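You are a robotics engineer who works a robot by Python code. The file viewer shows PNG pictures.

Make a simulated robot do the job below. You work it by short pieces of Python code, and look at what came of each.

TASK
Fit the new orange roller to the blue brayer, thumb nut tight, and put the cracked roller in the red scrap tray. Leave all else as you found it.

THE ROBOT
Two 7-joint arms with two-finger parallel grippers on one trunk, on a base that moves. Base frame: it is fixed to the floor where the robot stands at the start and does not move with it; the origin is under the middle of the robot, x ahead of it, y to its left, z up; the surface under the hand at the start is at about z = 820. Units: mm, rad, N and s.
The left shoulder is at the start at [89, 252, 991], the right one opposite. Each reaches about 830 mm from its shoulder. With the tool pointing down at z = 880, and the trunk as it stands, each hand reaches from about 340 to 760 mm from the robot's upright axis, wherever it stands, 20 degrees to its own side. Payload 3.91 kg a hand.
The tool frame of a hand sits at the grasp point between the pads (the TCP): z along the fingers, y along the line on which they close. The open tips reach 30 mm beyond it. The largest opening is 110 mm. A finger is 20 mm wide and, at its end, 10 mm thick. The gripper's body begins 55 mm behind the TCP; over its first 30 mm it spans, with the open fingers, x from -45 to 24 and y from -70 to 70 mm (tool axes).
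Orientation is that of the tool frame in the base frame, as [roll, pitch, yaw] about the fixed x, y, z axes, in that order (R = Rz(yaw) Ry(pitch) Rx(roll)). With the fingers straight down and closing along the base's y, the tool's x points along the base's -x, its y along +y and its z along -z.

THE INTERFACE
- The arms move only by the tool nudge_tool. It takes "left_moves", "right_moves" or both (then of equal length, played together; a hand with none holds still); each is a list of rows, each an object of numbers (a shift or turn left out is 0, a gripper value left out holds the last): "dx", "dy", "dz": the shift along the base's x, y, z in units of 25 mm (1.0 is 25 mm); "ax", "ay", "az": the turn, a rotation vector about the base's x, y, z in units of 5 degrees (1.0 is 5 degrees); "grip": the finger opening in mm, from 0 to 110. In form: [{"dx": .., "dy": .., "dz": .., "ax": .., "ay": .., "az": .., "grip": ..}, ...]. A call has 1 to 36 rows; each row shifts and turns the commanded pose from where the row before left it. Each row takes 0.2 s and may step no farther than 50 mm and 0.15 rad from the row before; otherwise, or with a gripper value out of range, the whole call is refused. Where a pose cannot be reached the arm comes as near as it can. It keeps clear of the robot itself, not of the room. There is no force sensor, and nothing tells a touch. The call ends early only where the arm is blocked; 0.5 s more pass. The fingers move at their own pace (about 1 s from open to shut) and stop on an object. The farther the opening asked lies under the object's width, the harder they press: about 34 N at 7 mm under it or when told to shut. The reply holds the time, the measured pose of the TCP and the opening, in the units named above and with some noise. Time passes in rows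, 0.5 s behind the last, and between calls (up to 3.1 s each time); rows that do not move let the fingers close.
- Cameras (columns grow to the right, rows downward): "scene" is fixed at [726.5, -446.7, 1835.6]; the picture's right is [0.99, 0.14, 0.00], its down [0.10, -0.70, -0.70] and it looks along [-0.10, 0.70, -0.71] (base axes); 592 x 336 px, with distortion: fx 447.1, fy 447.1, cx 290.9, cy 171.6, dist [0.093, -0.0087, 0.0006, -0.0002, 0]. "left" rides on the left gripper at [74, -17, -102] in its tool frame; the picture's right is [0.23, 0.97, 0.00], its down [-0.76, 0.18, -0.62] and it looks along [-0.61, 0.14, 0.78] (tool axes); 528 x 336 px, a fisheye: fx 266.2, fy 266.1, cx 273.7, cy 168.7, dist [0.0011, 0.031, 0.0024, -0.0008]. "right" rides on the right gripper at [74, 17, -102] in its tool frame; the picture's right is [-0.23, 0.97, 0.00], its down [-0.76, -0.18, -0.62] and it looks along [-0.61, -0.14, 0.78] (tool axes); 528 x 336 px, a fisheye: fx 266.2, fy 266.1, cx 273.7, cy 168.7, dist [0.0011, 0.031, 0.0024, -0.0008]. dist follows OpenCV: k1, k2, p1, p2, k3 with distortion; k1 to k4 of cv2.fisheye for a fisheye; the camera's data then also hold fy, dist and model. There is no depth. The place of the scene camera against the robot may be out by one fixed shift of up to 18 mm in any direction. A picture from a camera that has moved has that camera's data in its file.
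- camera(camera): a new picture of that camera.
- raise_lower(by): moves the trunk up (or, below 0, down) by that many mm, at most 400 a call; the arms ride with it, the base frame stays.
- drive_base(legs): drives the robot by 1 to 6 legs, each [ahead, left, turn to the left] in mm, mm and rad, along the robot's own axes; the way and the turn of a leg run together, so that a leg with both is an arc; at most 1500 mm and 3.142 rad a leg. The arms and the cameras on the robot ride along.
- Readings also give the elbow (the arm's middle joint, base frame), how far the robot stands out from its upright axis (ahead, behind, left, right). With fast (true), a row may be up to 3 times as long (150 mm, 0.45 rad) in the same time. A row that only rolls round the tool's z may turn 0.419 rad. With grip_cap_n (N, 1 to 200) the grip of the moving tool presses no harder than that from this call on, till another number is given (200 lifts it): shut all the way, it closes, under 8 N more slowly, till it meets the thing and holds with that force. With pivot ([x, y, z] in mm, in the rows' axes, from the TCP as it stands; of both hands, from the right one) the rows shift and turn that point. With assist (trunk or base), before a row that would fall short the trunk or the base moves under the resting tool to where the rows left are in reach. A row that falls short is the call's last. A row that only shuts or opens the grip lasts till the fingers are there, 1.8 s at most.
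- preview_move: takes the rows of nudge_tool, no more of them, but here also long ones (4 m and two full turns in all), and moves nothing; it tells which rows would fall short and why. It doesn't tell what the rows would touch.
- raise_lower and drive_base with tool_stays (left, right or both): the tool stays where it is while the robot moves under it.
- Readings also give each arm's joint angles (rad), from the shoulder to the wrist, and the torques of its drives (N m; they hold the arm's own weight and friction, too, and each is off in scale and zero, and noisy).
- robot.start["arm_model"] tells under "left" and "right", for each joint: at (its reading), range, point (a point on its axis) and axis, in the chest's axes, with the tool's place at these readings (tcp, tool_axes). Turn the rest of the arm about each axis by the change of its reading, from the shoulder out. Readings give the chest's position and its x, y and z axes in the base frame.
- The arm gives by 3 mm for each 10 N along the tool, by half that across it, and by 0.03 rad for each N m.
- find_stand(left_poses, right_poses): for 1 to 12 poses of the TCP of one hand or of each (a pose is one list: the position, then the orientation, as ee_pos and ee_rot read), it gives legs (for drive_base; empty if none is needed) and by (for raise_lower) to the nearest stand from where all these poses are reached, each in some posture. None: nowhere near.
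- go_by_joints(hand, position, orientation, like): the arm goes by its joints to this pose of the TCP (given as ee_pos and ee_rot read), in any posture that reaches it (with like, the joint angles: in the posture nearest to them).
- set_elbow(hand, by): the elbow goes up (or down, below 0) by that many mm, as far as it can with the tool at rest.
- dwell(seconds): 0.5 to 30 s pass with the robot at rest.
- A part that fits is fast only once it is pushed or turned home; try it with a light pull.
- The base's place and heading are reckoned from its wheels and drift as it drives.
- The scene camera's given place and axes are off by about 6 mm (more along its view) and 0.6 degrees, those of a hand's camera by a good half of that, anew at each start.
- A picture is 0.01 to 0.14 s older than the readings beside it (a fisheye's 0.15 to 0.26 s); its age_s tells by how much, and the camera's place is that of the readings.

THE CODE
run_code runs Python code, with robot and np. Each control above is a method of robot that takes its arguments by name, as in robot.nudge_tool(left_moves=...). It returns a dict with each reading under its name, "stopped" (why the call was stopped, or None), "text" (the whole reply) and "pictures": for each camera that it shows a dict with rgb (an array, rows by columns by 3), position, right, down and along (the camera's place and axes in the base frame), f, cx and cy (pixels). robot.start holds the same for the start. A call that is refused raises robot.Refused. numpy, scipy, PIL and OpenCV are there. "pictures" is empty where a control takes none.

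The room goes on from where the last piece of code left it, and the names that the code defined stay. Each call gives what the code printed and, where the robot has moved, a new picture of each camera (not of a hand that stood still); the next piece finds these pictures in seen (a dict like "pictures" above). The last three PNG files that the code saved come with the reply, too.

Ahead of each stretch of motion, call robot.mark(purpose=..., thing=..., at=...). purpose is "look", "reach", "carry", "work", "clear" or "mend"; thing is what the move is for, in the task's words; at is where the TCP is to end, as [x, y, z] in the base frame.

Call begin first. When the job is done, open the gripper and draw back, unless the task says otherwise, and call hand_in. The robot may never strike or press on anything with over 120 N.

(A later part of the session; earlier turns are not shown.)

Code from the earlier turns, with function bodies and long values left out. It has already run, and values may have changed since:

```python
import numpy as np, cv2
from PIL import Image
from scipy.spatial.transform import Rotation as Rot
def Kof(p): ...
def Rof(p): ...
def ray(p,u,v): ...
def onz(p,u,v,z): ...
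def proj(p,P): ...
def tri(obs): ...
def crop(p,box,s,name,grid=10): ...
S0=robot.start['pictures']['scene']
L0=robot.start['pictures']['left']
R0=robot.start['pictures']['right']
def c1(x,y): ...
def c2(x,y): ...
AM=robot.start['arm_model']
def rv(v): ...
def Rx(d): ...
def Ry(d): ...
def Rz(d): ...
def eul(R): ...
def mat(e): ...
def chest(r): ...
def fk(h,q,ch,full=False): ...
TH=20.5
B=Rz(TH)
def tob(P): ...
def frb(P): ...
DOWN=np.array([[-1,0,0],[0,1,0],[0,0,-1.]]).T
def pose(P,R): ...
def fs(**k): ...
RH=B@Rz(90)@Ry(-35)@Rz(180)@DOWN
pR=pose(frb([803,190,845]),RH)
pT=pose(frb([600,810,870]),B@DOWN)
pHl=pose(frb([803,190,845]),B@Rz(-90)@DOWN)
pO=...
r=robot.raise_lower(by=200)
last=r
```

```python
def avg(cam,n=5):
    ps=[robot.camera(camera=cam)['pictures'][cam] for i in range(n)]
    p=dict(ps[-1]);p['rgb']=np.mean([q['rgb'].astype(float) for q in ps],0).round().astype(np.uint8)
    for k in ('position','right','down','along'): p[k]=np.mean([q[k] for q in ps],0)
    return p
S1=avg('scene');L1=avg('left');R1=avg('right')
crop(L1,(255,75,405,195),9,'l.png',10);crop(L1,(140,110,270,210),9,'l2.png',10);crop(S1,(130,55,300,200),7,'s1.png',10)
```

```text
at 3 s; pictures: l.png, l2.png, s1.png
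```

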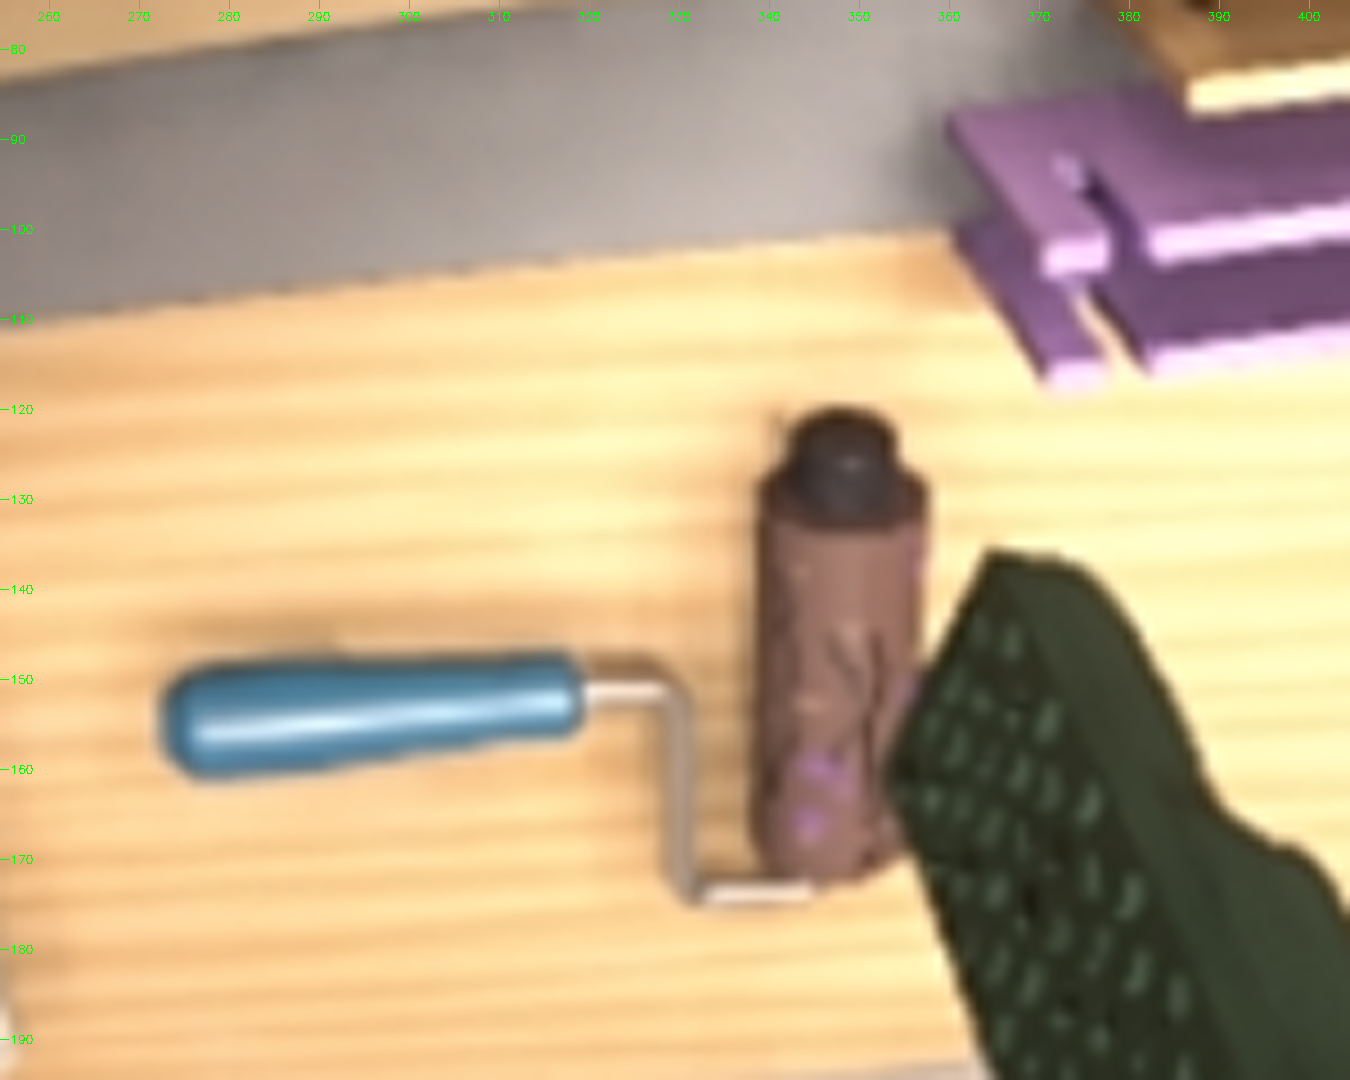

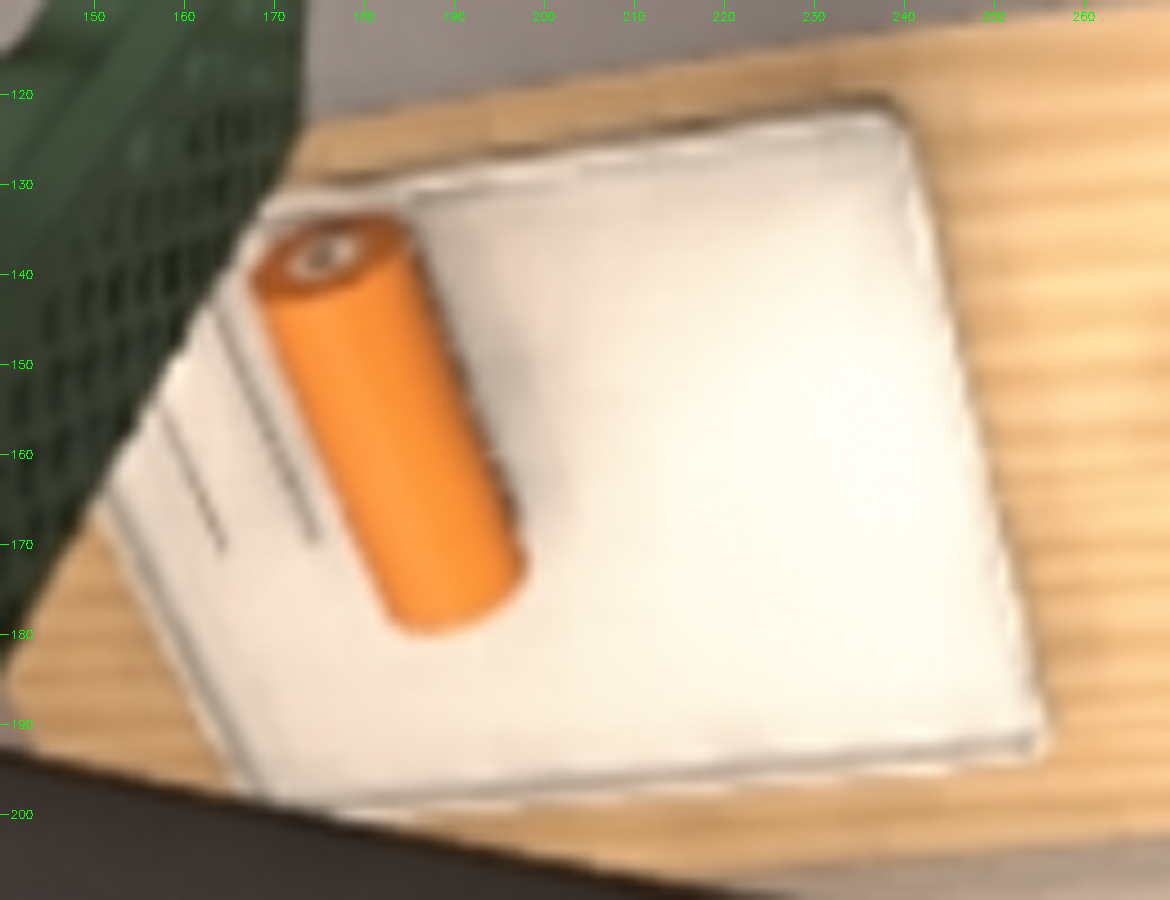

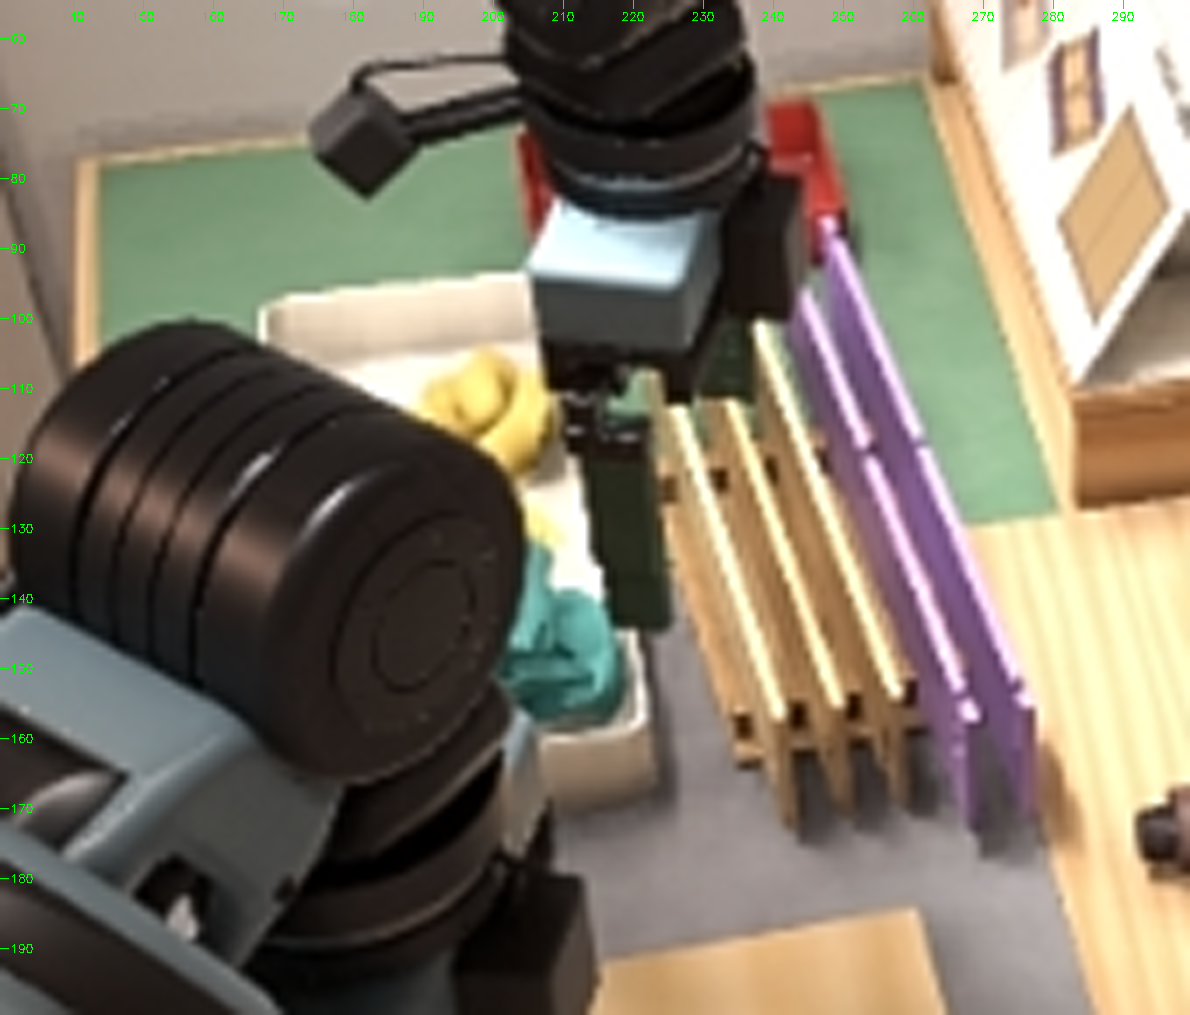

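```python
def show(n,obs):
    X,e=tri(obs);print(n,'base',X,'bench',tob(X),e)
show('bend stem',[(L1,329.5,151.5),(Sa:=S1,316.5,179.8)])
show('bend2',[(L1,330.8,173.5),(S1,335.3,176.5)])
show('handle front',[(L1,318.5,151.8),(S1,317.7,185)])
show('handle end c',[(L1,278,155),(S1,325.5,208)])
show('nut face',[(L1,348,123.5),(S1,292.7,173.8)])
show('purple top',[(L1,371,103.5),(S1,268.3,156.5)])
show('purple2 top',[(L1,371,116.3),(S1,276.3,155)])
show('or face',[(L1,175.3,138.2),(S1,317.5,271)])
show('tray NW',[(L1,239,122),(S1,302,231.7)])
show('tray NE',[(L1,255,193),(S1,367.5,220.3)])
for n,(u,v),z in [('stem',(329.5,151.5),838),('bend2',(330.8,173.5),838),('hf',(318.5,151.8),836),('he',(272.5,155),834),('nut',(348,123.5),840),('rollface',(348,129),840),('rl',(338.5,130),840),('rr',(357.7,129),840),('orface',(175.3,138.2),845),('or l',(167.3,141),845),('or r',(185.3,135.5),845),('or far',(190.5,175.5),845),('h a',(280,148.3),834),('h b',(280,161.4),834),('h a',(315,147),836),('h b',(315,156.5),836)]:
    print(n,tob(onz(L1,u,v,z)))
crop(R1,(440,20,528,120),10,'r.png',10)
from scipy.optimize import least_squares
CH=chest(last)
def lim(h): return np.array(AM[h]['range'])
def ik(h,P,R,q0,ch=None,w=1.0):
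    ch=ch or CH;lo,hi=lim(h).T;q0=np.clip(np.array(q0,float),lo+1e-3,hi-1e-3)
    def f(q):
        p,Q=fk(h,q,ch);return np.r_[(p-P),200*Rot.from_matrix(Q@R.T).as_rotvec(),w*(q-q0)]
    s=least_squares(f,q0,bounds=(lo,hi));return s.x,np.linalg.norm(s.fun[:6])
```

```text
bend stem base [673.3 521.7 829.5] bench [813.4 252.9 829.5] [7.44, 7.44]
bend2 base [730.1 545.3 830. ] bench [874.8 255.1 830. ] [8.32, 8.32]
handle front base [679.2 498.2 831. ] bench [810.7 228.8 831. ] [7.0, 7.0]
handle end c base [711.6 416.  824.1] bench [812.2 140.4 824.1] [7.66, 7.66]
nut face base [596.9 535.2 831.1] bench [746.5 292.3 831.1] [7.46, 7.46]
purple top base [520.6 533.8 895.6] bench [674.6 317.7 895.6] [6.09, 6.09]
purple2 top base [543.6 543.6 896.2] bench [699.5 318.8 896.2] [6.08, 6.08]
or face base [709.8 190.8 835.6] bench [731.7 -69.8 835.6] [6.37, 6.37]
tray NW base [653.1 320.9 819.6] bench [724.1  71.8 819.6] [5.82, 5.82]
tray NE base [834.4 387.3 825.4] bench [917.2  70.6 825.4] [8.06, 8.06]
stem [815.6 255.2 838. ]
bend2 [877.8 258.3 838. ]
hf [814.9 231.5 836. ]
he [812.3 132.  834. ]
nut [749.3 294.  840. ]
rollface [762.2 294.2 840. ]
rl [762.6 274.2 840. ]
rr [764.2 315.1 840. ]
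orface [733.4 -64.3 845. ]
or l [737.2 -85.1 845. ]
or r [730.6 -39.8 845. ]
or far [836.6 -63.  845. ]
h a [797.  150.1 834. ]
h b [831.6 146.1 834. ]
h a [801.6 224.3 836. ]
h b [826.5 223.4 836. ]
at 3 s; pictures: r.png
```

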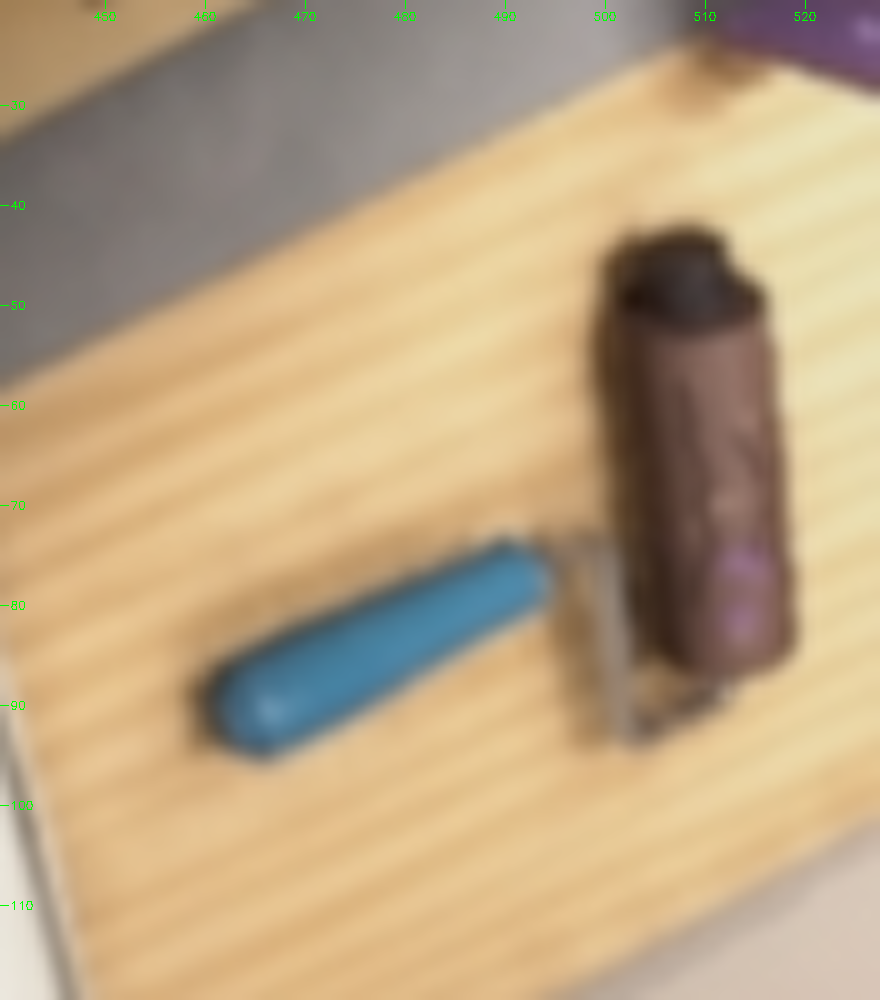

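```python
show('nut face',[(L1,348,123.5),(R1,508.3,45.5)])
show('bend2',[(L1,330.8,173.5),(R1,502.5,93)])
show('stem',[(L1,329.5,151.5),(R1,499.5,74.5)])
show('handle front',[(L1,318.5,151.8),(R1,494,77)])
show('handle end',[(L1,278,155),(R1,465.5,89.7)])
# board corner and slots, left camera at two heights + right
crop(L1,(100,0,528,130),3,'l.png',20);crop(R1,(300,0,528,190),5,'r.png',20)
```

```text
nut face base [588.8 529.4 857. ] bench [736.9 289.6 857. ] [2.22, 2.22]
bend2 base [715.8 540.  855.2] bench [859.6 255.1 855.2] [2.69, 2.69]
stem base [663.2 517.7 853.1] bench [802.5 252.7 853.1] [1.82, 1.82]
handle front base [665.  492.8 860.4] bench [795.4 228.7 860.4] [1.67, 1.67]
handle end base [697.8 415.9 849.3] bench [799.2 145.2 849.3] [3.12, 3.12]
at 3 s; pictures: l.png, r.png
```

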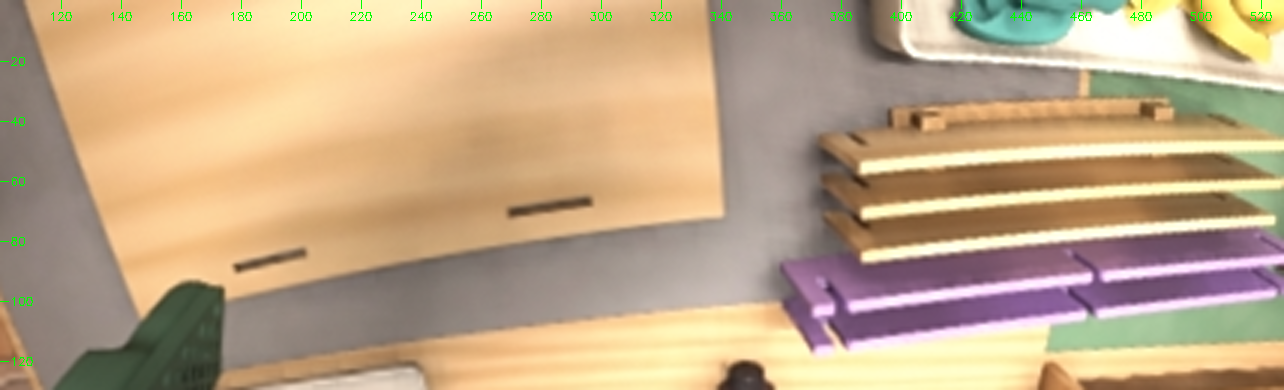

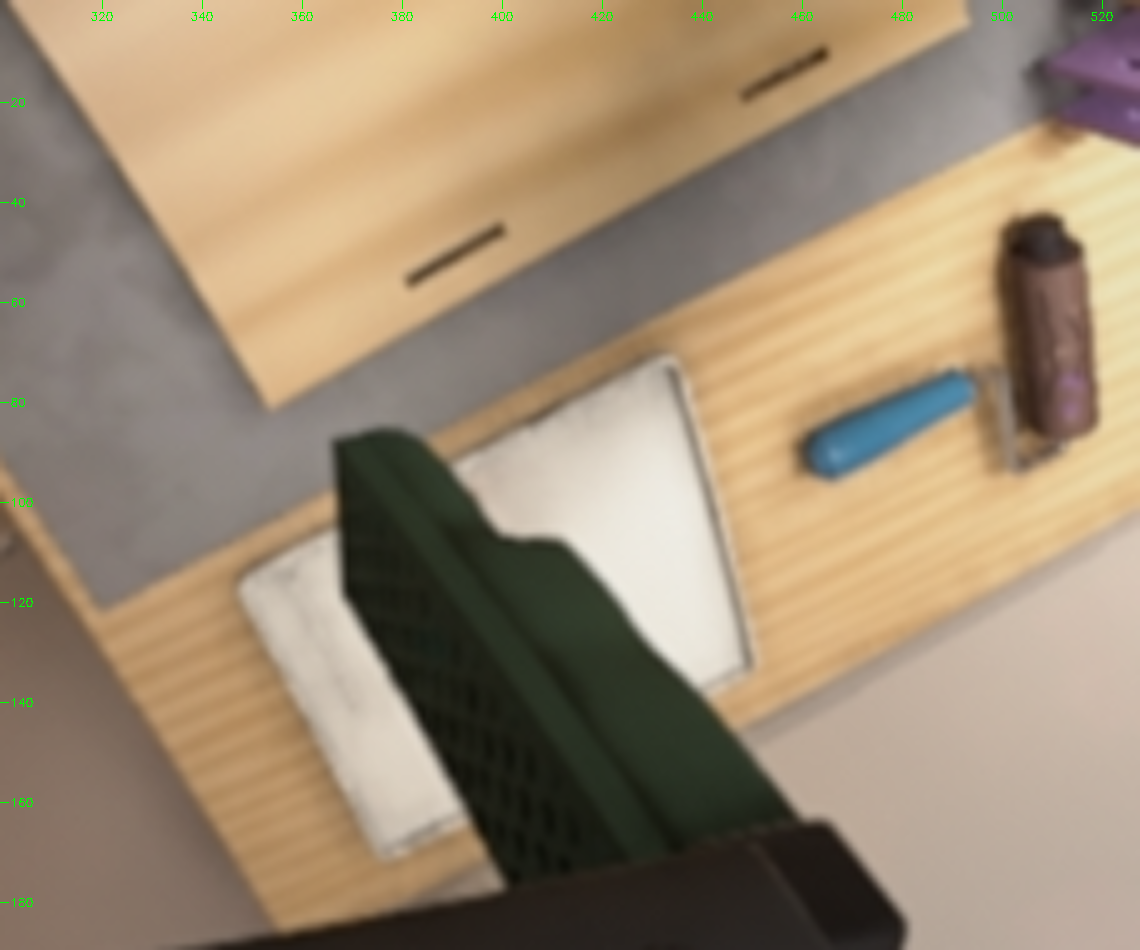

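```python
for h,p,r in (('left',L1,last),('right',R1,last)):
    P=np.array(r[h+'_ee_pos']);R=mat(r[h+'_ee_rot'])
    print(h,'cam in tool',R.T@(p['position']-P)); 
    with np.printoptions(precision=4): print(Rof(p)@R)
    for y in (-55,55):
        for x in (10,-10): print((x,y,30),proj(p,P+R@np.array([x,y,30])))
a=crop(L0,(140,80,200,140),9,'a.png',10);b=crop(L0,(335,120,395,180),9,'a.png',10)
c=crop(R0,(145,115,205,175),9,'a.png',10);d=crop(R0,(345,70,405,130),9,'a.png',10)
Image.fromarray(np.vstack([np.hstack([a,b]),np.hstack([c,d])])).save('a.png')
```

```text
left cam in tool [  73.4  -15.9 -102.4]
[[ 0.2281  0.9736  0.001 ]
 [-0.7623  0.1792 -0.622 ]
 [-0.6058  0.141   0.7831]]
(10, -55, 30) [[178.5  94.1]]
(-10, -55, 30) [[177.1 124.9]]
(10, 55, 30) [[365.1 133. ]]
(-10, 55, 30) [[352.6 159.1]]
right cam in tool [  74.1   16.8 -101.2]
[[-0.2246  0.9745  0.001 ]
 [-0.7625 -0.1752 -0.6229]
 [-0.6068 -0.1407  0.7824]]
(10, -55, 30) [[180.8 134.8]]
(-10, -55, 30) [[193.4 160.8]]
(10, 55, 30) [[368.2  96.6]]
(-10, 55, 30) [[369.5 127.4]]
at 3 s; pictures: a.png
```

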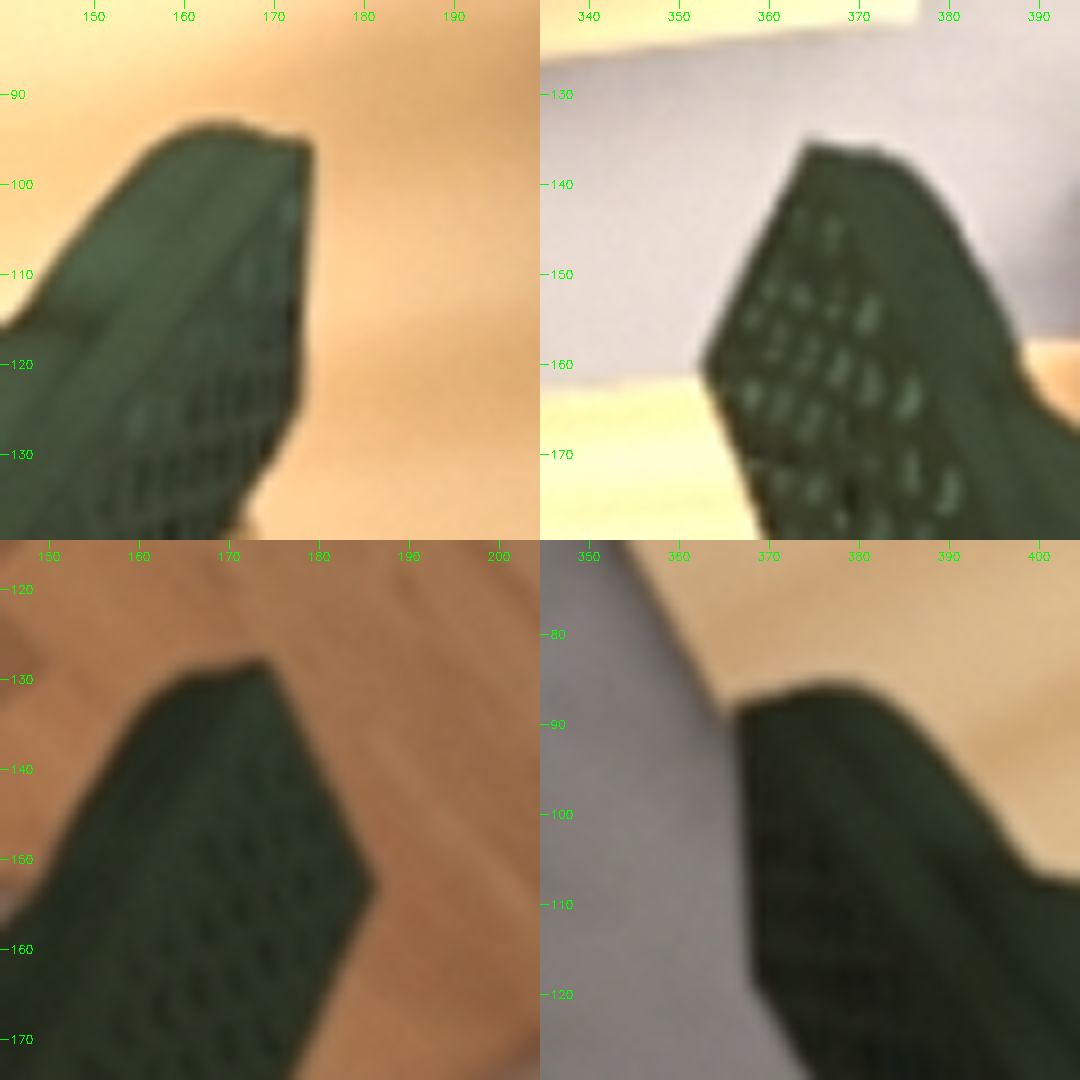

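```python
CAL={'left':np.zeros(6),'right':np.zeros(6),'scene':np.zeros(6)}
def cor(p,cam,c=None):
    c=CAL[cam] if c is None else c
    R=Rof(p);U,_,Vt=np.linalg.svd(R);R=U@Vt
    q=dict(p);q['position']=np.array(p['position'])+R.T@c[:3];R2=rv(c[3:])@R
    q['right'],q['down'],q['along']=R2;return q
def nomcam(h):
    s=-1 if h=='left' else 1
    p=dict(L0);p['position']=np.array([74.,17*s,-102])
    p['right']=np.array([-0.2262*s,0.9741,0]);p['along']=np.array([-0.6087,-0.1413*s,0.7807]);p['down']=np.cross(p['along'],p['right']);return p
FING=[('left',(10,-55),(174.2,95.2)),('left',(-10,-55),(173,124.8)),('left',(10,55),(364.2,135)),('left',(-10,55),(352.3,160)),
('right',(10,-55),(174.2,127.7)),('right',(-10,-55),(186.6,153)),('right',(10,55),(366.2,88.3)),('right',(-10,55),(368.3,118.5))]
PIC={'L0':(L0,'left'),'L1':(L1,'left'),'R0':(R0,'right'),'R1':(R1,'right'),'S':(S1,'scene')}
OBS={'bNE':dict(L0=(376.5,121.5),L1=(340.7,71.7),R1=(493.3,4.2),S=(260.7,184.6)),
's1a':dict(L0=(267.5,119.3),L1=(269.3,70.5),R1=(448,19),R0=(511.7,41),S=(262.7,217.3)),
's1b':dict(L0=(310,114.2),L1=(297,66.7),R1=(465,10),S=(259.7,205.3)),
's2a':dict(L1=(178,89),R1=(381,56.2),R0=(423.5,90.5),S=(277,270)),
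's2b':dict(L1=(201.3,83.7),R1=(400.2,45.3),R0=(450,76.2),S=(273.3,254.7)),
'bSE':dict(R1=(354,81.5),S=(292,296.5)),
'mat':dict(R0=(334.5,174),R1=(320.5,121.3)),
'nut':dict(L1=(348,123.5),R1=(508.3,45.5),S=(292.7,173.8)),
'bend2':dict(L1=(330.8,173.5),R1=(502.5,93),S=(335.3,176.5)),
'stem':dict(L1=(329.5,151.5),R1=(499.5,74.5),S=(316.5,179.8)),
'hend':dict(L1=(278,155),R1=(465.5,89.7),S=(325.5,208)),
'purple':dict(L0=(421.8,181),L1=(371,103.5),S=(268.3,156.5)),
'purple2':dict(L0=(418,196),L1=(371,116.3),S=(276.3,155)),
'orface':dict(L1=(175.3,138.2),S=(317.5,271)),
}
def BA(OBS,PIC):
    names=list(OBS);cams=['left','right','scene'];pk=list(PIC)
    X0=np.array([tri([(cor(*PIC[k]),*uv) for k,uv in OBS[n].items()])[0] for n in names])
    def f(x):
        c={k:x[6*i:6*i+6]*np.array([1,1,1,.01,.01,.01]) for i,k in enumerate(cams)};g=x[18:21]
        pn=x[21:21+6*len(pk)].reshape(-1,6);X=x[21+6*len(pk):].reshape(-1,3)
        res=[]
        P={k:cor(cor(PIC[k][0],PIC[k][1],c[PIC[k][1]]),None,pn[i]*np.array([1,1,1,.01,.01,.01])) for i,k in enumerate(pk)}
        for n,Xi in zip(names,X):
            for k,uv in OBS[n].items(): res+=list((proj(P[k],Xi)[0]-uv)/.5)
        for h,(fx,fy),uv in FING:
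            res+=list((proj(cor(nomcam(h),h,c[h]),[np.sign(fx)*(10+g[0]),fy+np.sign(fy)*g[1],30+g[2]])[0]-uv)/.4)
        res+=list(x[:6]/[2.5,2.5,2.5,.4,.4,.4])+list(x[6:12]/[2.5,2.5,2.5,.4,.4,.4])+list(x[12:18]/[11,11,13,.8,.8,.8])+list(g/[.7,.5,1])
        res+=list((pn/[.4,.4,.4,.12,.12,.12]).ravel())
        return np.array(res)
    s=least_squares(f,np.r_[np.zeros(21+6*len(pk)),X0.ravel()],loss='soft_l1')
    x=s.x
    for i,k in enumerate(cams): CAL[k]=x[6*i:6*i+6]*np.array([1,1,1,.01,.01,.01]);print(k,x[6*i:6*i+3],np.degrees(CAL[k][3:]).round(2).tolist())
    print('g',x[18:21],'rms',np.sqrt(np.mean(s.fun**2)))
    return dict(zip(names,x[21+6*len(pk):].reshape(-1,3)))
PT=BA(OBS,PIC)
for n,X in PT.items(): print(n,X,tob(X))
```

```text
left [2.  0.1 2. ] [-0.15, -0.15, 0.23]
right [3.1 2.5 4.3] [0.3, 0.18, 0.3]
scene [ 1.3 -7.7  5.6] [-0.24, -0.13, 0.52]
g [-0.5  0.4 -0.3] rms 0.48249514831300566
bNE [502.1 493.4 822.8] [643.1 286.4 822.8]
s1a [533.9 363.4 823.9] [627.4 153.4 823.9]
s1b [515.4 410.6 821.7] [626.6 204.1 821.7]
s2a [604.4 195.9 825.8] [634.7 -28.2 825.8]
s2b [585.5 242.  825.7] [633.1  21.6 825.7]
bSE [654.4 129.6 824.4] [ 658.3 -107.8  824.4]
mat [744.3  42.8 817.1] [ 712.1 -220.5  817.1]
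nut [596.8 539.6 838.9] [748.  296.5 838.9]
bend2 [729.1 552.1 835.4] [876.2 261.8 835.4]
stem [673.  527.4 835.9] [815.1 258.3 835.9]
hend [710.1 422.9 831.3] [813.3 147.4 831.3]
purple [520.7 536.1 903.7] [675.5 319.8 903.7]
purple2 [543.6 547.1 902.3] [700.7 322.  902.3]
orface [709.6 199.6 842.1] [734.6 -61.5 842.1]
at 3 s; pictures: none, as the robot has not moved
```

```python
CHR=(np.array([31.7,-0.7,1197.1]),chest(last)[1])
def stand(u,v,th):
    Rs=Rz(th);o=np.array([u,v,0.])
    return (lambda P:Rs.T@(np.array(P,float)-o)),(lambda R:Rs.T@R)
rng=np.random.default_rng(0)
def sols(h,P,R,n=25,ch=None):
    ch=ch or CHR;lo,hi=lim(h).T;out=[]
    for i in range(n):
        q0=lo+(hi-lo)*rng.random(7)
        def f(q):
            p,Q=fk(h,q,ch);return np.r_[(p-P),200*Rot.from_matrix(Q@R.T).as_rotvec(),1.0*((q-(lo+hi)/2)/(hi-lo)*2)**3]
        s=least_squares(f,q0,bounds=(lo,hi),max_nfev=60)
        e=np.linalg.norm(s.fun[:6])
        if e<1 and not any(np.abs(s.x-o[1]).max()<.3 for o in out): out.append((s.cost,s.x))
    out.sort(key=lambda t:t[0]);return [o[1] for o in out]
def rep(n,h,P,R,k=3):
    print(n,h,np.array(P))
    for q in sols(h,np.array(P,float),R,12)[:k]:
        _,_,pts,_=fk(h,q,CHR,True);print('    ',np.round(q,2).tolist(),'elbow',pts[3])
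tp,tr=stand(255,180,-10)
RHb=Rz(90)@Ry(-45)@Rz(180)@DOWN
rep('handle','right',tp([815,193,851]),tr(RHb))
def Rroll(al): return Rz(al)@Ry(-90)@Rz(180)@DOWN
def Rnut(al): return Rz(al)@Rx(90)@Ry(-90)@Rz(180)@DOWN
print(Rroll(0),Rnut(0))
rep('nutpose','right',[470,-20,990],Rnut(40))
rep('rollpose','right',[470,-20,990],Rroll(30))
rep('nut','left',[560,-10,1075],DOWN)
rep('roller','left',[520,50,1060],Rz(120)@DOWN)
rep('tray','left',tp([610,820,860]),tr(DOWN))
rep('orange','left',tp([785,-61,856]),tr(Rx(-20)@Ry(-10)@DOWN))
```

```text
handle right [549.2 110.  851. ]
     [1.56, 0.02, -1.55, 0.86, -1.12, 0.92, -1.22] elbow [ 360.  -230.9 1066.2]
     [1.34, -0.04, -1.03, 0.86, -1.66, 1.16, -1.17] elbow [ 332.9 -214.3 1015.7]
     [1.53, 0.02, -1.5, 0.86, 1.96, -0.94, 1.94] elbow [ 357.7 -230.7 1060.6]
[[ 0. -0.  1.]
 [-0. -1.  0.]
 [ 1. -0. -0.]] [[ 0. -0.  1.]
 [-1. -0.  0.]
 [ 0. -1. -0.]]
nutpose right [470 -20 990]
     [0.7, 0.51, -0.88, 2.15, -0.25, -0.5, -0.76] elbow [ 166.9 -395.6  911.3]
     [0.53, 0.36, -0.67, 2.15, 0.08, -0.48, -1.26] elbow [ 126.3 -351.6  879.9]
     [1.25, 0.7, -1.5, 2.15, -0.68, -0.75, 0.04] elbow [ 263.2 -443.5 1016.8]
rollpose right [470 -20 990]
     [0.83, 0.53, -1.09, 2.17, 2.54, 0.79, 1.17] elbow [ 197.4 -397.2  926.9]
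     [0.22, -0.2, -0.35, 2.17, 0.34, -0.6, 2.62] elbow [  30.3 -177.6  865. ]
     [0.22, -0.2, -0.35, 2.17, -2.8, 0.6, -0.53] elbow [  29.8 -176.   865.4]
nut left [ 560  -10 1075]
     [2.13, 0.05, -1.64, 1.1, 1.77, -1.6, 1.04] elbow [ 378.8  239.4 1250.1]
     [2.16, 0.05, -1.71, 1.1, -1.32, 1.56, -2.11] elbow [ 376.8  238.3 1259.7]
roller left [ 520   50 1060]
     [2.18, 0.29, -1.74, 1.47, -1.33, 1.5, 0.11] elbow [ 369.1  318.9 1263.7]
     [1.96, 0.29, -1.42, 1.48, 1.58, -1.73, -3.0] elbow [ 377.2  319.6 1201.5]
     [2.58, 0.09, -2.35, 1.47, 2.38, -1.09, 3.0] elbow [ 329.8  259.9 1372.8]
tray left [238.5 691.9 860. ]
     [1.85, 0.44, 1.94, 1.55, 1.65, 1.24, 1.3] elbow [ 337.4  418.3 1153. ]
     [-0.29, 2.16, -0.8, 1.55, -0.05, 0.48, 2.19] elbow [ 168.2  540.2 1309.4]
     [-0.24, 0.97, 0.8, 1.55, 1.09, -1.65, -0.26] elbow [ -29.1  538.4 1038.6]
orange left [ 563.8 -145.3  856. ]
     [1.68, -0.17, -1.7, 0.92, 1.33, -0.97, 1.36] elbow [ 361.9  167.2 1103.2]
     [1.42, -0.2, -1.2, 0.92, 0.86, -1.21, 1.22] elbow [ 335.4  159.  1041.9]
     [1.65, -0.16, -1.64, 0.91, -1.87, 1.0, -1.8] elbow [ 359.9  167.8 1095.8]
at 3 s; pictures: none, as the robot has not moved
```

```python
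from scipy.spatial.transform import Slerp
def ikc(h,P,R,q0,ch=None):
    ch=ch or CHR;lo,hi=lim(h).T;q0=np.clip(np.array(q0,float),lo+1e-3,hi-1e-3)
    def f(q):
        p,Q=fk(h,q,ch);return np.r_[(p-P),200*Rot.from_matrix(Q@R.T).as_rotvec(),2*(q-q0),.5*((q-(lo+hi)/2)/(hi-lo)*2)**5]
    s=least_squares(f,q0,bounds=(lo,hi),max_nfev=40);return s.x,np.linalg.norm(s.fun[:6])
def follow(h,q,keys,n=10):
    for nm,P1,R1_ in keys:
        P0,R0_=fk(h,q,CHR);w=Rot.from_matrix(R1_@R0_.T).as_rotvec();em=0;zm=1e4;dq=0
        for t in np.linspace(0,1,n+1)[1:]:
            q2,e=ikc(h,P0+(np.array(P1)-P0)*t,rv(w*t)@R0_,q);dq=max(dq,np.abs(q2-q).max());q=q2;em=max(em,e);zm=min(zm,fk(h,q,CHR,True)[2][3,2])
        print('  ',nm,np.array(P1,float),np.round(q,2).tolist(),'err %.1f dq %.2f'%(em,dq),'elbow',fk(h,q,CHR,True)[2][3])
    return q
for sd in [(240,180,-8),(250,190,-5)]:
    tp,tr=stand(*sd);print(sd)
    follow('right',last['right_joint angles'],[('H',tp([815,193,851]),tr(RHb)),('nutpose',[440,-40,980],Rnut(75)),('roll',[470,-40,980],Rroll(75)),('away',[440,-200,980],Rroll(60))])
    follow('left',[2.13,0.05,-1.64,1.1,1.77,-1.6,1.04],[('nut',[515,20,1065],DOWN),('park',tp([760,230,853]),DOWN),('roller',[490,35,1050],Rz(-15)@DOWN),('out',[370,65,1050],Rz(-15)@DOWN),('tray',tp([610,820,860]),tr(DOWN)),('mid',[450,250,1000],Rz(-90)@DOWN),('O',tp([785,-61,856]),tr(Rx(-20)@Rz(-180)@DOWN)),('ins',[380,65,1050],Rz(-195)@DOWN)])
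q0=np.array(last['left_joint angles'])
q1,e=ikc('left',np.array([430,260,1120.]),DOWN,[2.13,0.5,-1.64,1.1,1.77,-1.6,1.04]);print(q1.round(2).tolist(),e)
for t in np.linspace(0,1,9):
    P,R,pts,_=fk('left',q0+(q1-q0)*t,CHR,True);print(P,R[:,2],pts[3])
```

```text
(240, 180, -8)
   H [567.6  92.9 851. ] [1.5, 0.03, -1.39, 0.81, -1.27, 1.0, -1.22] err 0.0 dq 0.15 elbow [ 354.5 -232.4 1053.1]
   nutpose [440. -40. 980.] [1.03, 0.81, -1.13, 1.98, -0.59, 0.27, -0.05] err 0.0 dq 0.14 elbow [ 213.8 -475.4 1002. ]
   roll [470. -40. 980.] [0.85, 0.65, -0.8, 1.88, -1.07, 0.5, -1.24] err 0.0 dq 0.14 elbow [ 198.5 -435.9  953. ]
   away [ 440. -200.  980.] [0.35, 0.93, -0.31, 2.07, -0.82, 0.47, -1.45] err 0.0 dq 0.07 elbow [  74.6 -513.3  982.2]
   nut [ 515.   20. 1065.] [2.15, 0.22, -1.67, 1.43, 1.78, -1.54, 1.19] err 0.0 dq 0.04 elbow [ 374.8  295.  1256.7]
   park [508.  121.9 853. ] [1.84, 0.45, -1.88, 1.56, 1.48, -1.22, 1.14] err 0.0 dq 0.04 elbow [ 360.1  370.3 1151.2]
   roller [ 490.   35. 1050.] [2.13, 0.3, -1.68, 1.58, 1.76, -1.52, 1.01] err 0.0 dq 0.03 elbow [ 371.8  320.  1249.8]
   out [ 370.   65. 1050.] [2.19, 0.46, -1.68, 2.09, 1.78, -1.47, 1.35] err 0.0 dq 0.06 elbow [ 352.5  372.1 1265.8]
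   tray [277.3 685.3 860. ] [1.99, 1.76, -2.04, 1.5, 1.59, -1.15, -0.12] err 0.0 dq 0.25 elbow [  14.   583.1 1174.5]
   mid [ 450.  250. 1000.] [2.09, 0.93, -1.76, 1.99, 1.63, -1.47, -0.52] err 0.0 dq 0.16 elbow [ 271.4  500.2 1218.5]
   O [ 573.2 -162.8  856. ] [1.65, -0.4, -1.6, 0.37, 1.62, -1.08, -2.29] err 0.3 dq 0.51 elbow [ 332.6   93.7 1105.4]
   ins [ 380.   65. 1050.] [2.13, 0.46, -1.61, 2.06, 1.74, -1.53, -1.81] err 0.0 dq 0.44 elbow [ 356.3  372.7 1247.1]
(250, 190, -5)
   H [562.6  52.2 851. ] [1.48, 0.19, -1.4, 1.02, -1.3, 0.94, -1.12] err 0.0 dq 0.15 elbow [ 351.1 -285.3 1047.9]
   nutpose [440. -40. 980.] [1.03, 0.81, -1.13, 1.98, -0.58, 0.27, -0.06] err 0.0 dq 0.13 elbow [ 214.2 -475.6 1002.5]
   roll [470. -40. 980.] [0.85, 0.65, -0.81, 1.88, -1.06, 0.5, -1.24] err 0.0 dq 0.14 elbow [ 198.9 -436.3  953.6]
   away [ 440. -200.  980.] [0.35, 0.93, -0.31, 2.07, -0.82, 0.47, -1.45] err 0.0 dq 0.07 elbow [  74.8 -513.7  982.7]
   nut [ 515.   20. 1065.] [2.15, 0.22, -1.67, 1.43, 1.78, -1.54, 1.19] err 0.0 dq 0.04 elbow [ 374.8  295.  1256.7]
   park [504.6  84.3 853. ] [1.84, 0.36, -1.88, 1.52, 1.49, -1.23, 1.19] err 0.0 dq 0.03 elbow [ 369.7  340.8 1149.1]
   roller [ 490.   35. 1050.] [2.13, 0.3, -1.68, 1.58, 1.76, -1.52, 1.01] err 0.0 dq 0.03 elbow [ 371.8  320.  1249.9]
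   out [ 370.   65. 1050.] [2.19, 0.46, -1.68, 2.09, 1.78, -1.47, 1.35] err 0.0 dq 0.06 elbow [ 352.5  372.1 1265.9]
   tray [303.7 659.  860. ] [1.97, 1.71, -2.02, 1.55, 1.58, -1.15, -0.07] err 0.0 dq 0.23 elbow [  32.1  584.6 1176.3]
   mid [ 450.  250. 1000.] [2.09, 0.93, -1.76, 1.99, 1.63, -1.47, -0.52] err 0.0 dq 0.14 elbow [ 271.4  500.2 1218.6]
   O [ 554.8 -203.4  856. ] [1.63, -0.4, -1.57, 0.49, 1.53, -1.05, -2.2] err 12.8 dq 0.31 elbow [ 331.1   93.7 1100.4]
   ins [ 380.   65. 1050.] [2.09, 0.46, -1.57, 2.06, 1.72, -1.57, -1.81] err 0.0 dq 0.36 elbow [ 358.1  372.9 1236.1]
[2.26, 0.96, -1.59, 1.99, 1.84, -1.72, 1.05] 0.022986004439269517
[ 464.   350.6 1201. ] [ 0.  0. -1.] [ 181.6  475.  1400.5]
[ 422.1  442.4 1210.2] [ 0.1 -0.  -1. ] [ 110.6  518.5 1381.1]
[ 383.1  494.2 1185.7] [ 0.1 -0.1 -1. ] [  61.5  552.2 1334.6]
[ 365.8  503.  1143.2] [ 0.1 -0.3 -1. ] [  44.   574.4 1274.8]
[ 372.8  474.1 1104.2] [ 0.1 -0.4 -0.9] [  60.   584.  1218.7]
[ 393.4  419.5 1083.4] [ 0.  -0.4 -0.9] [ 103.2  581.1 1182.1]
[ 413.7  355.4 1083.4] [-0.  -0.4 -0.9] [ 160.5  566.4 1175.5]
[ 425.6  297.8 1097.8] [-0.1 -0.2 -1. ] [ 215.8  541.3 1202.1]
[ 430.  260. 1120.] [-0.  0. -1.] [ 253.7  507.7 1257.2]
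at 3 s; pictures: none, as the robot has not moved
```

```python
for sd in [(245,170,-12),(250,170,-14),(255,180,-14),(250,150,-12),(255,160,-10)]:
    tp,tr=stand(*sd);print(sd)
    follow('right',[1.5,0.03,-1.39,0.81,-1.27,1.0,-1.22],[('H',tp([815,193,851]),tr(RHb))],n=4)
    follow('left',[1.68,-0.17,-1.7,0.92,1.33,-0.97,1.36],[('O',tp([782,-61,856]),tr(Rx(-5)@Ry(-20)@DOWN))],n=4)
    follow('left',[1.99,1.76,-2.04,1.5,1.59,-1.15,-0.12],[('T',tp([610,820,860]),tr(DOWN))],n=4)
# red tray corners with the corrected scene camera
Sc=cor(S1,'scene');S0c=cor(S0,'scene')
for n,(u,v),z in [('NE rim',(246,69.3),860),('SE rim',(250.5,84.5),860),('NW rim',(203,73.5),860),('SE foot',(250,91.5),820),('NE floor',(245,77),822),('bench far W',(141,77),820),('bench far E',(261,65.5),820),('binNW',(166.5,99),880),('binSE',(222,158),880),('binSE foot',(223,167.5),820)]:
    print(n,tob(onz(Sc,u,v,z)))
for n,(x,y) in [('bench SE',(1290,965)),('bench W',(420,440)),('bench W',(416,700))]: print(n,tob(onz(S0c,x/3,y/3,820)))
crop(S0,(195,60,265,100),14,'a.png',5)
```

```text
(245, 170, -12)
   H [552.8 141.  851. ] [1.51, -0.13, -1.38, 0.65, -1.25, 1.03, -1.29] err 0.0 dq 0.05 elbow [ 349.2 -180.8 1058.9]
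   O [ 573.3 -114.3  856. ] [1.74, -0.24, -1.82, 0.89, 1.19, -1.15, 1.5] err 0.0 dq 0.05 elbow [ 359.1  144.7 1119.7]
   T [221.9 711.7 860. ] [1.96, 1.88, -2.01, 1.49, 1.6, -1.15, -0.18] err 0.0 dq 0.03 elbow [ -25.5  576.4 1175.5]
(250, 170, -14)
   H [542.7 159.  851. ] [1.51, -0.18, -1.39, 0.59, -1.25, 1.05, -1.32] err 0.0 dq 0.07 elbow [ 345.2 -162.9 1061. ]
   O [572.1 -95.4 856. ] [1.75, -0.18, -1.83, 0.98, 1.18, -1.17, 1.57] err 0.0 dq 0.07 elbow [ 366.   164.7 1122.6]
   T [192.1 717.8 860. ] [1.95, 1.95, -2.01, 1.51, 1.59, -1.15, -0.2] err 0.0 dq 0.05 elbow [ -48.1  570.3 1176. ]
(255, 180, -14)
   H [540.2 148.1 851. ] [1.5, -0.12, -1.4, 0.69, -1.26, 1.03, -1.29] err 0.0 dq 0.04 elbow [ 348.6 -182.  1056.8]
   O [ 569.6 -106.3  856. ] [1.75, -0.21, -1.83, 0.94, 1.18, -1.17, 1.56] err 0.0 dq 0.06 elbow [ 362.4  153.7 1121.3]
   T [189.6 706.9 860. ] [1.94, 1.97, -2.0, 1.57, 1.57, -1.15, -0.16] err 0.0 dq 0.06 elbow [ -55.1  568.1 1176.9]
(250, 150, -12)
   H [543.7 159.5 851. ] [1.51, -0.16, -1.4, 0.64, -1.26, 1.01, -1.27] err 0.0 dq 0.06 elbow [ 346.3 -169.5 1058.9]
   O [564.2 -95.8 856. ] [1.76, -0.16, -1.84, 1.03, 1.17, -1.16, 1.57] err 0.0 dq 0.07 elbow [ 368.   171.3 1123.9]
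   T [212.8 730.2 860. ] [1.96, 1.88, -2.02, 1.42, 1.63, -1.15, -0.26] err 0.0 dq 0.04 elbow [ -24.1  576.7 1174.8]
(255, 160, -10)
   H [545.8 129.7 851. ] [1.5, -0.04, -1.41, 0.82, -1.29, 0.97, -1.18] err 0.0 dq 0.02 elbow [ 352.  -211.5 1052.3]
   O [ 557.4 -126.1  856. ] [1.74, -0.24, -1.83, 0.94, 1.18, -1.16, 1.52] err 0.0 dq 0.05 elbow [ 358.8  143.2 1120.4]
   T [235.  711.6 860. ] [1.96, 1.85, -2.02, 1.47, 1.61, -1.15, -0.21] err 0.0 dq 0.02 elbow [ -13.9  578.9 1175.4]
NE rim [684.6 881.2 860. ]
SE rim [686.4 774.3 860. ]
NW rim [516.4 882.9 860. ]
SE foot [683.9 786.7 820. ]
NE floor [678.7 886.5 822. ]
bench far W [274.7 964.9 820. ]
bench far E [756.3 961.  820. ]
binNW [378.1 711.7 880. ]
binSE [537.7 368.  880. ]
binSE foot [536.8 387.4 820. ]
bench SE [ 966.3 -234.4  820. ]
bench W [277.4 542.2 820. ]
bench W [281.9 173.4 820. ]
at 3 s; pictures: a.png
```

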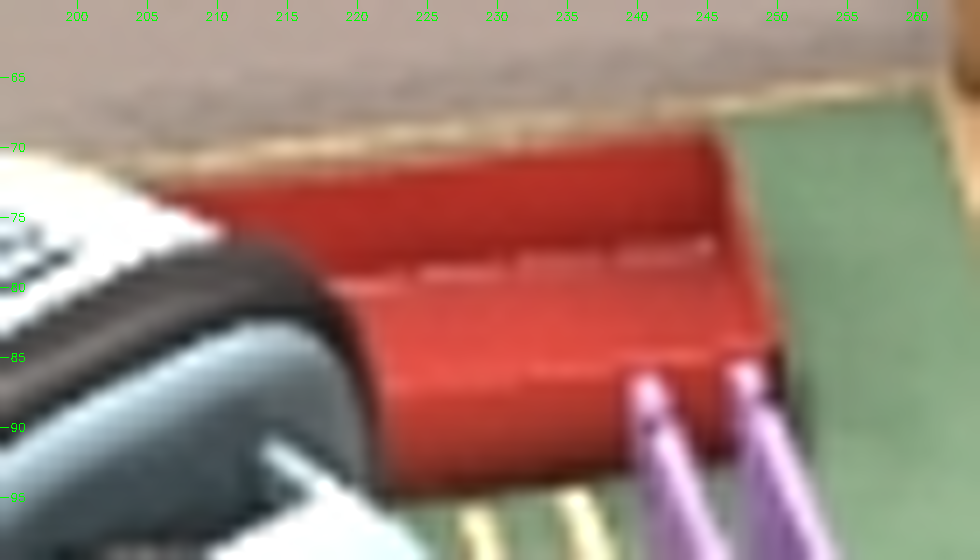

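```python
def leg(p0,t0,p1,t1):
    dt=np.radians(t1-t0);d=Rz(-(t0+t1)/2)@(np.array(p1,float)-p0)
    k=1 if abs(dt)<1e-6 else (dt/2)/np.sin(dt/2)
    return [float(d[0]*k),float(d[1]*k),float(dt)]
pa=frb([50,180,0]);pb=frb([247,175,0])
legs=[leg(np.zeros(3),0,pa,TH-9),leg(pa,TH-9,pb,TH-9)];print(legs)
robot.mark(purpose='reach',thing='blue brayer',at=list(map(float,frb([815,193,851]))))
r=robot.drive_base(legs=legs);print(r['text']);last=r
```

```text
[[2.5281878697418816, 187.1122891614869, 0.2007128639793479], [195.35677542244332, 25.879147909949776, 0.0]]
time_s: 7.1
left_ee_pos: [540.6, 696.1, 1201.7]
left_ee_rot: [3.141, 0.002, -2.929]
left_grip_width: 109.9
left_joint angles: [-0.087, 2.354, 0.583, 1.688, 2.255, -1.48, 0.49]
left_joint torques: [12.23, 9.29, 6.87, -4.23, 0.06, 0.17, 0.04]
left_elbow: [237.4, 760.0, 1399.6]
right_ee_pos: [653.4, 350.1, 1271.7]
right_ee_rot: [-3.141, 0.001, -2.929]
right_grip_width: 109.9
right_joint angles: [2.327, 0.072, -1.288, 1.091, -1.34, 2.012, -2.014]
right_joint torques: [17.99, 1.34, 5.23, -0.97, 0.0, -0.05, 0.12]
right_elbow: [565.7, 88.0, 1324.7]
trunk travel left (down, up): [-447.0, 67.0]
robot x, y, heading: [160.9, 257.6, 0.213]
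stands out: [547.0, 280.0, 556.0, 323.0]
chest position: [192.6, 261.6, 1195.9]
chest axes: [[0.9126, 0.1974, -0.3579], [-0.2114, 0.9774, 0.0001], [0.3499, 0.0756, 0.9337]]
at 7 s; pictures: scene, right, left
```

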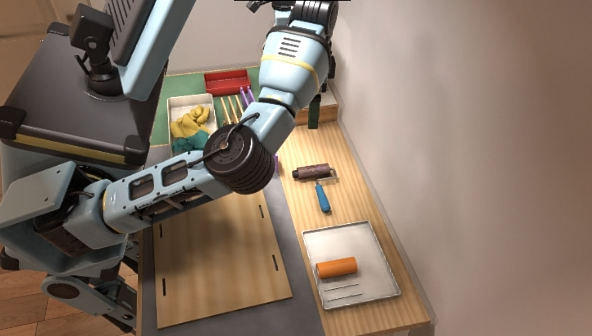

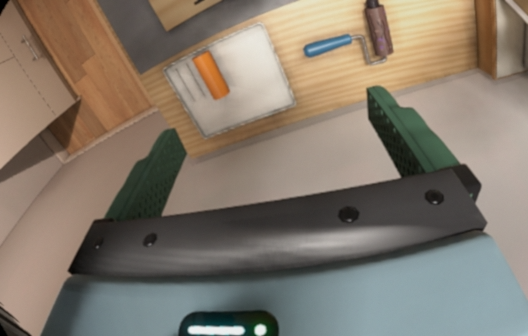

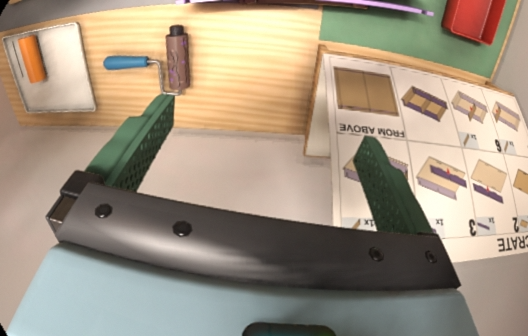

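```python
S2=avg('scene');L2=avg('left');R2=avg('right')
crop(L2,(95,15,205,105),11,'l.png',10);crop(R2,(295,0,405,75),11,'r.png',10)
a=crop(L2,(0,15,110,125),6,'a.png',10);b=crop(R2,(160,20,305,130),6,'a.png',10)
Image.fromarray(np.hstack([a,b])).save('a.png')
print(tob(list(last['robot x, y, heading'][:2])+[0]))
```

```text
[240.9 184.9   0. ]
at 7 s; pictures: l.png, r.png, a.png
```

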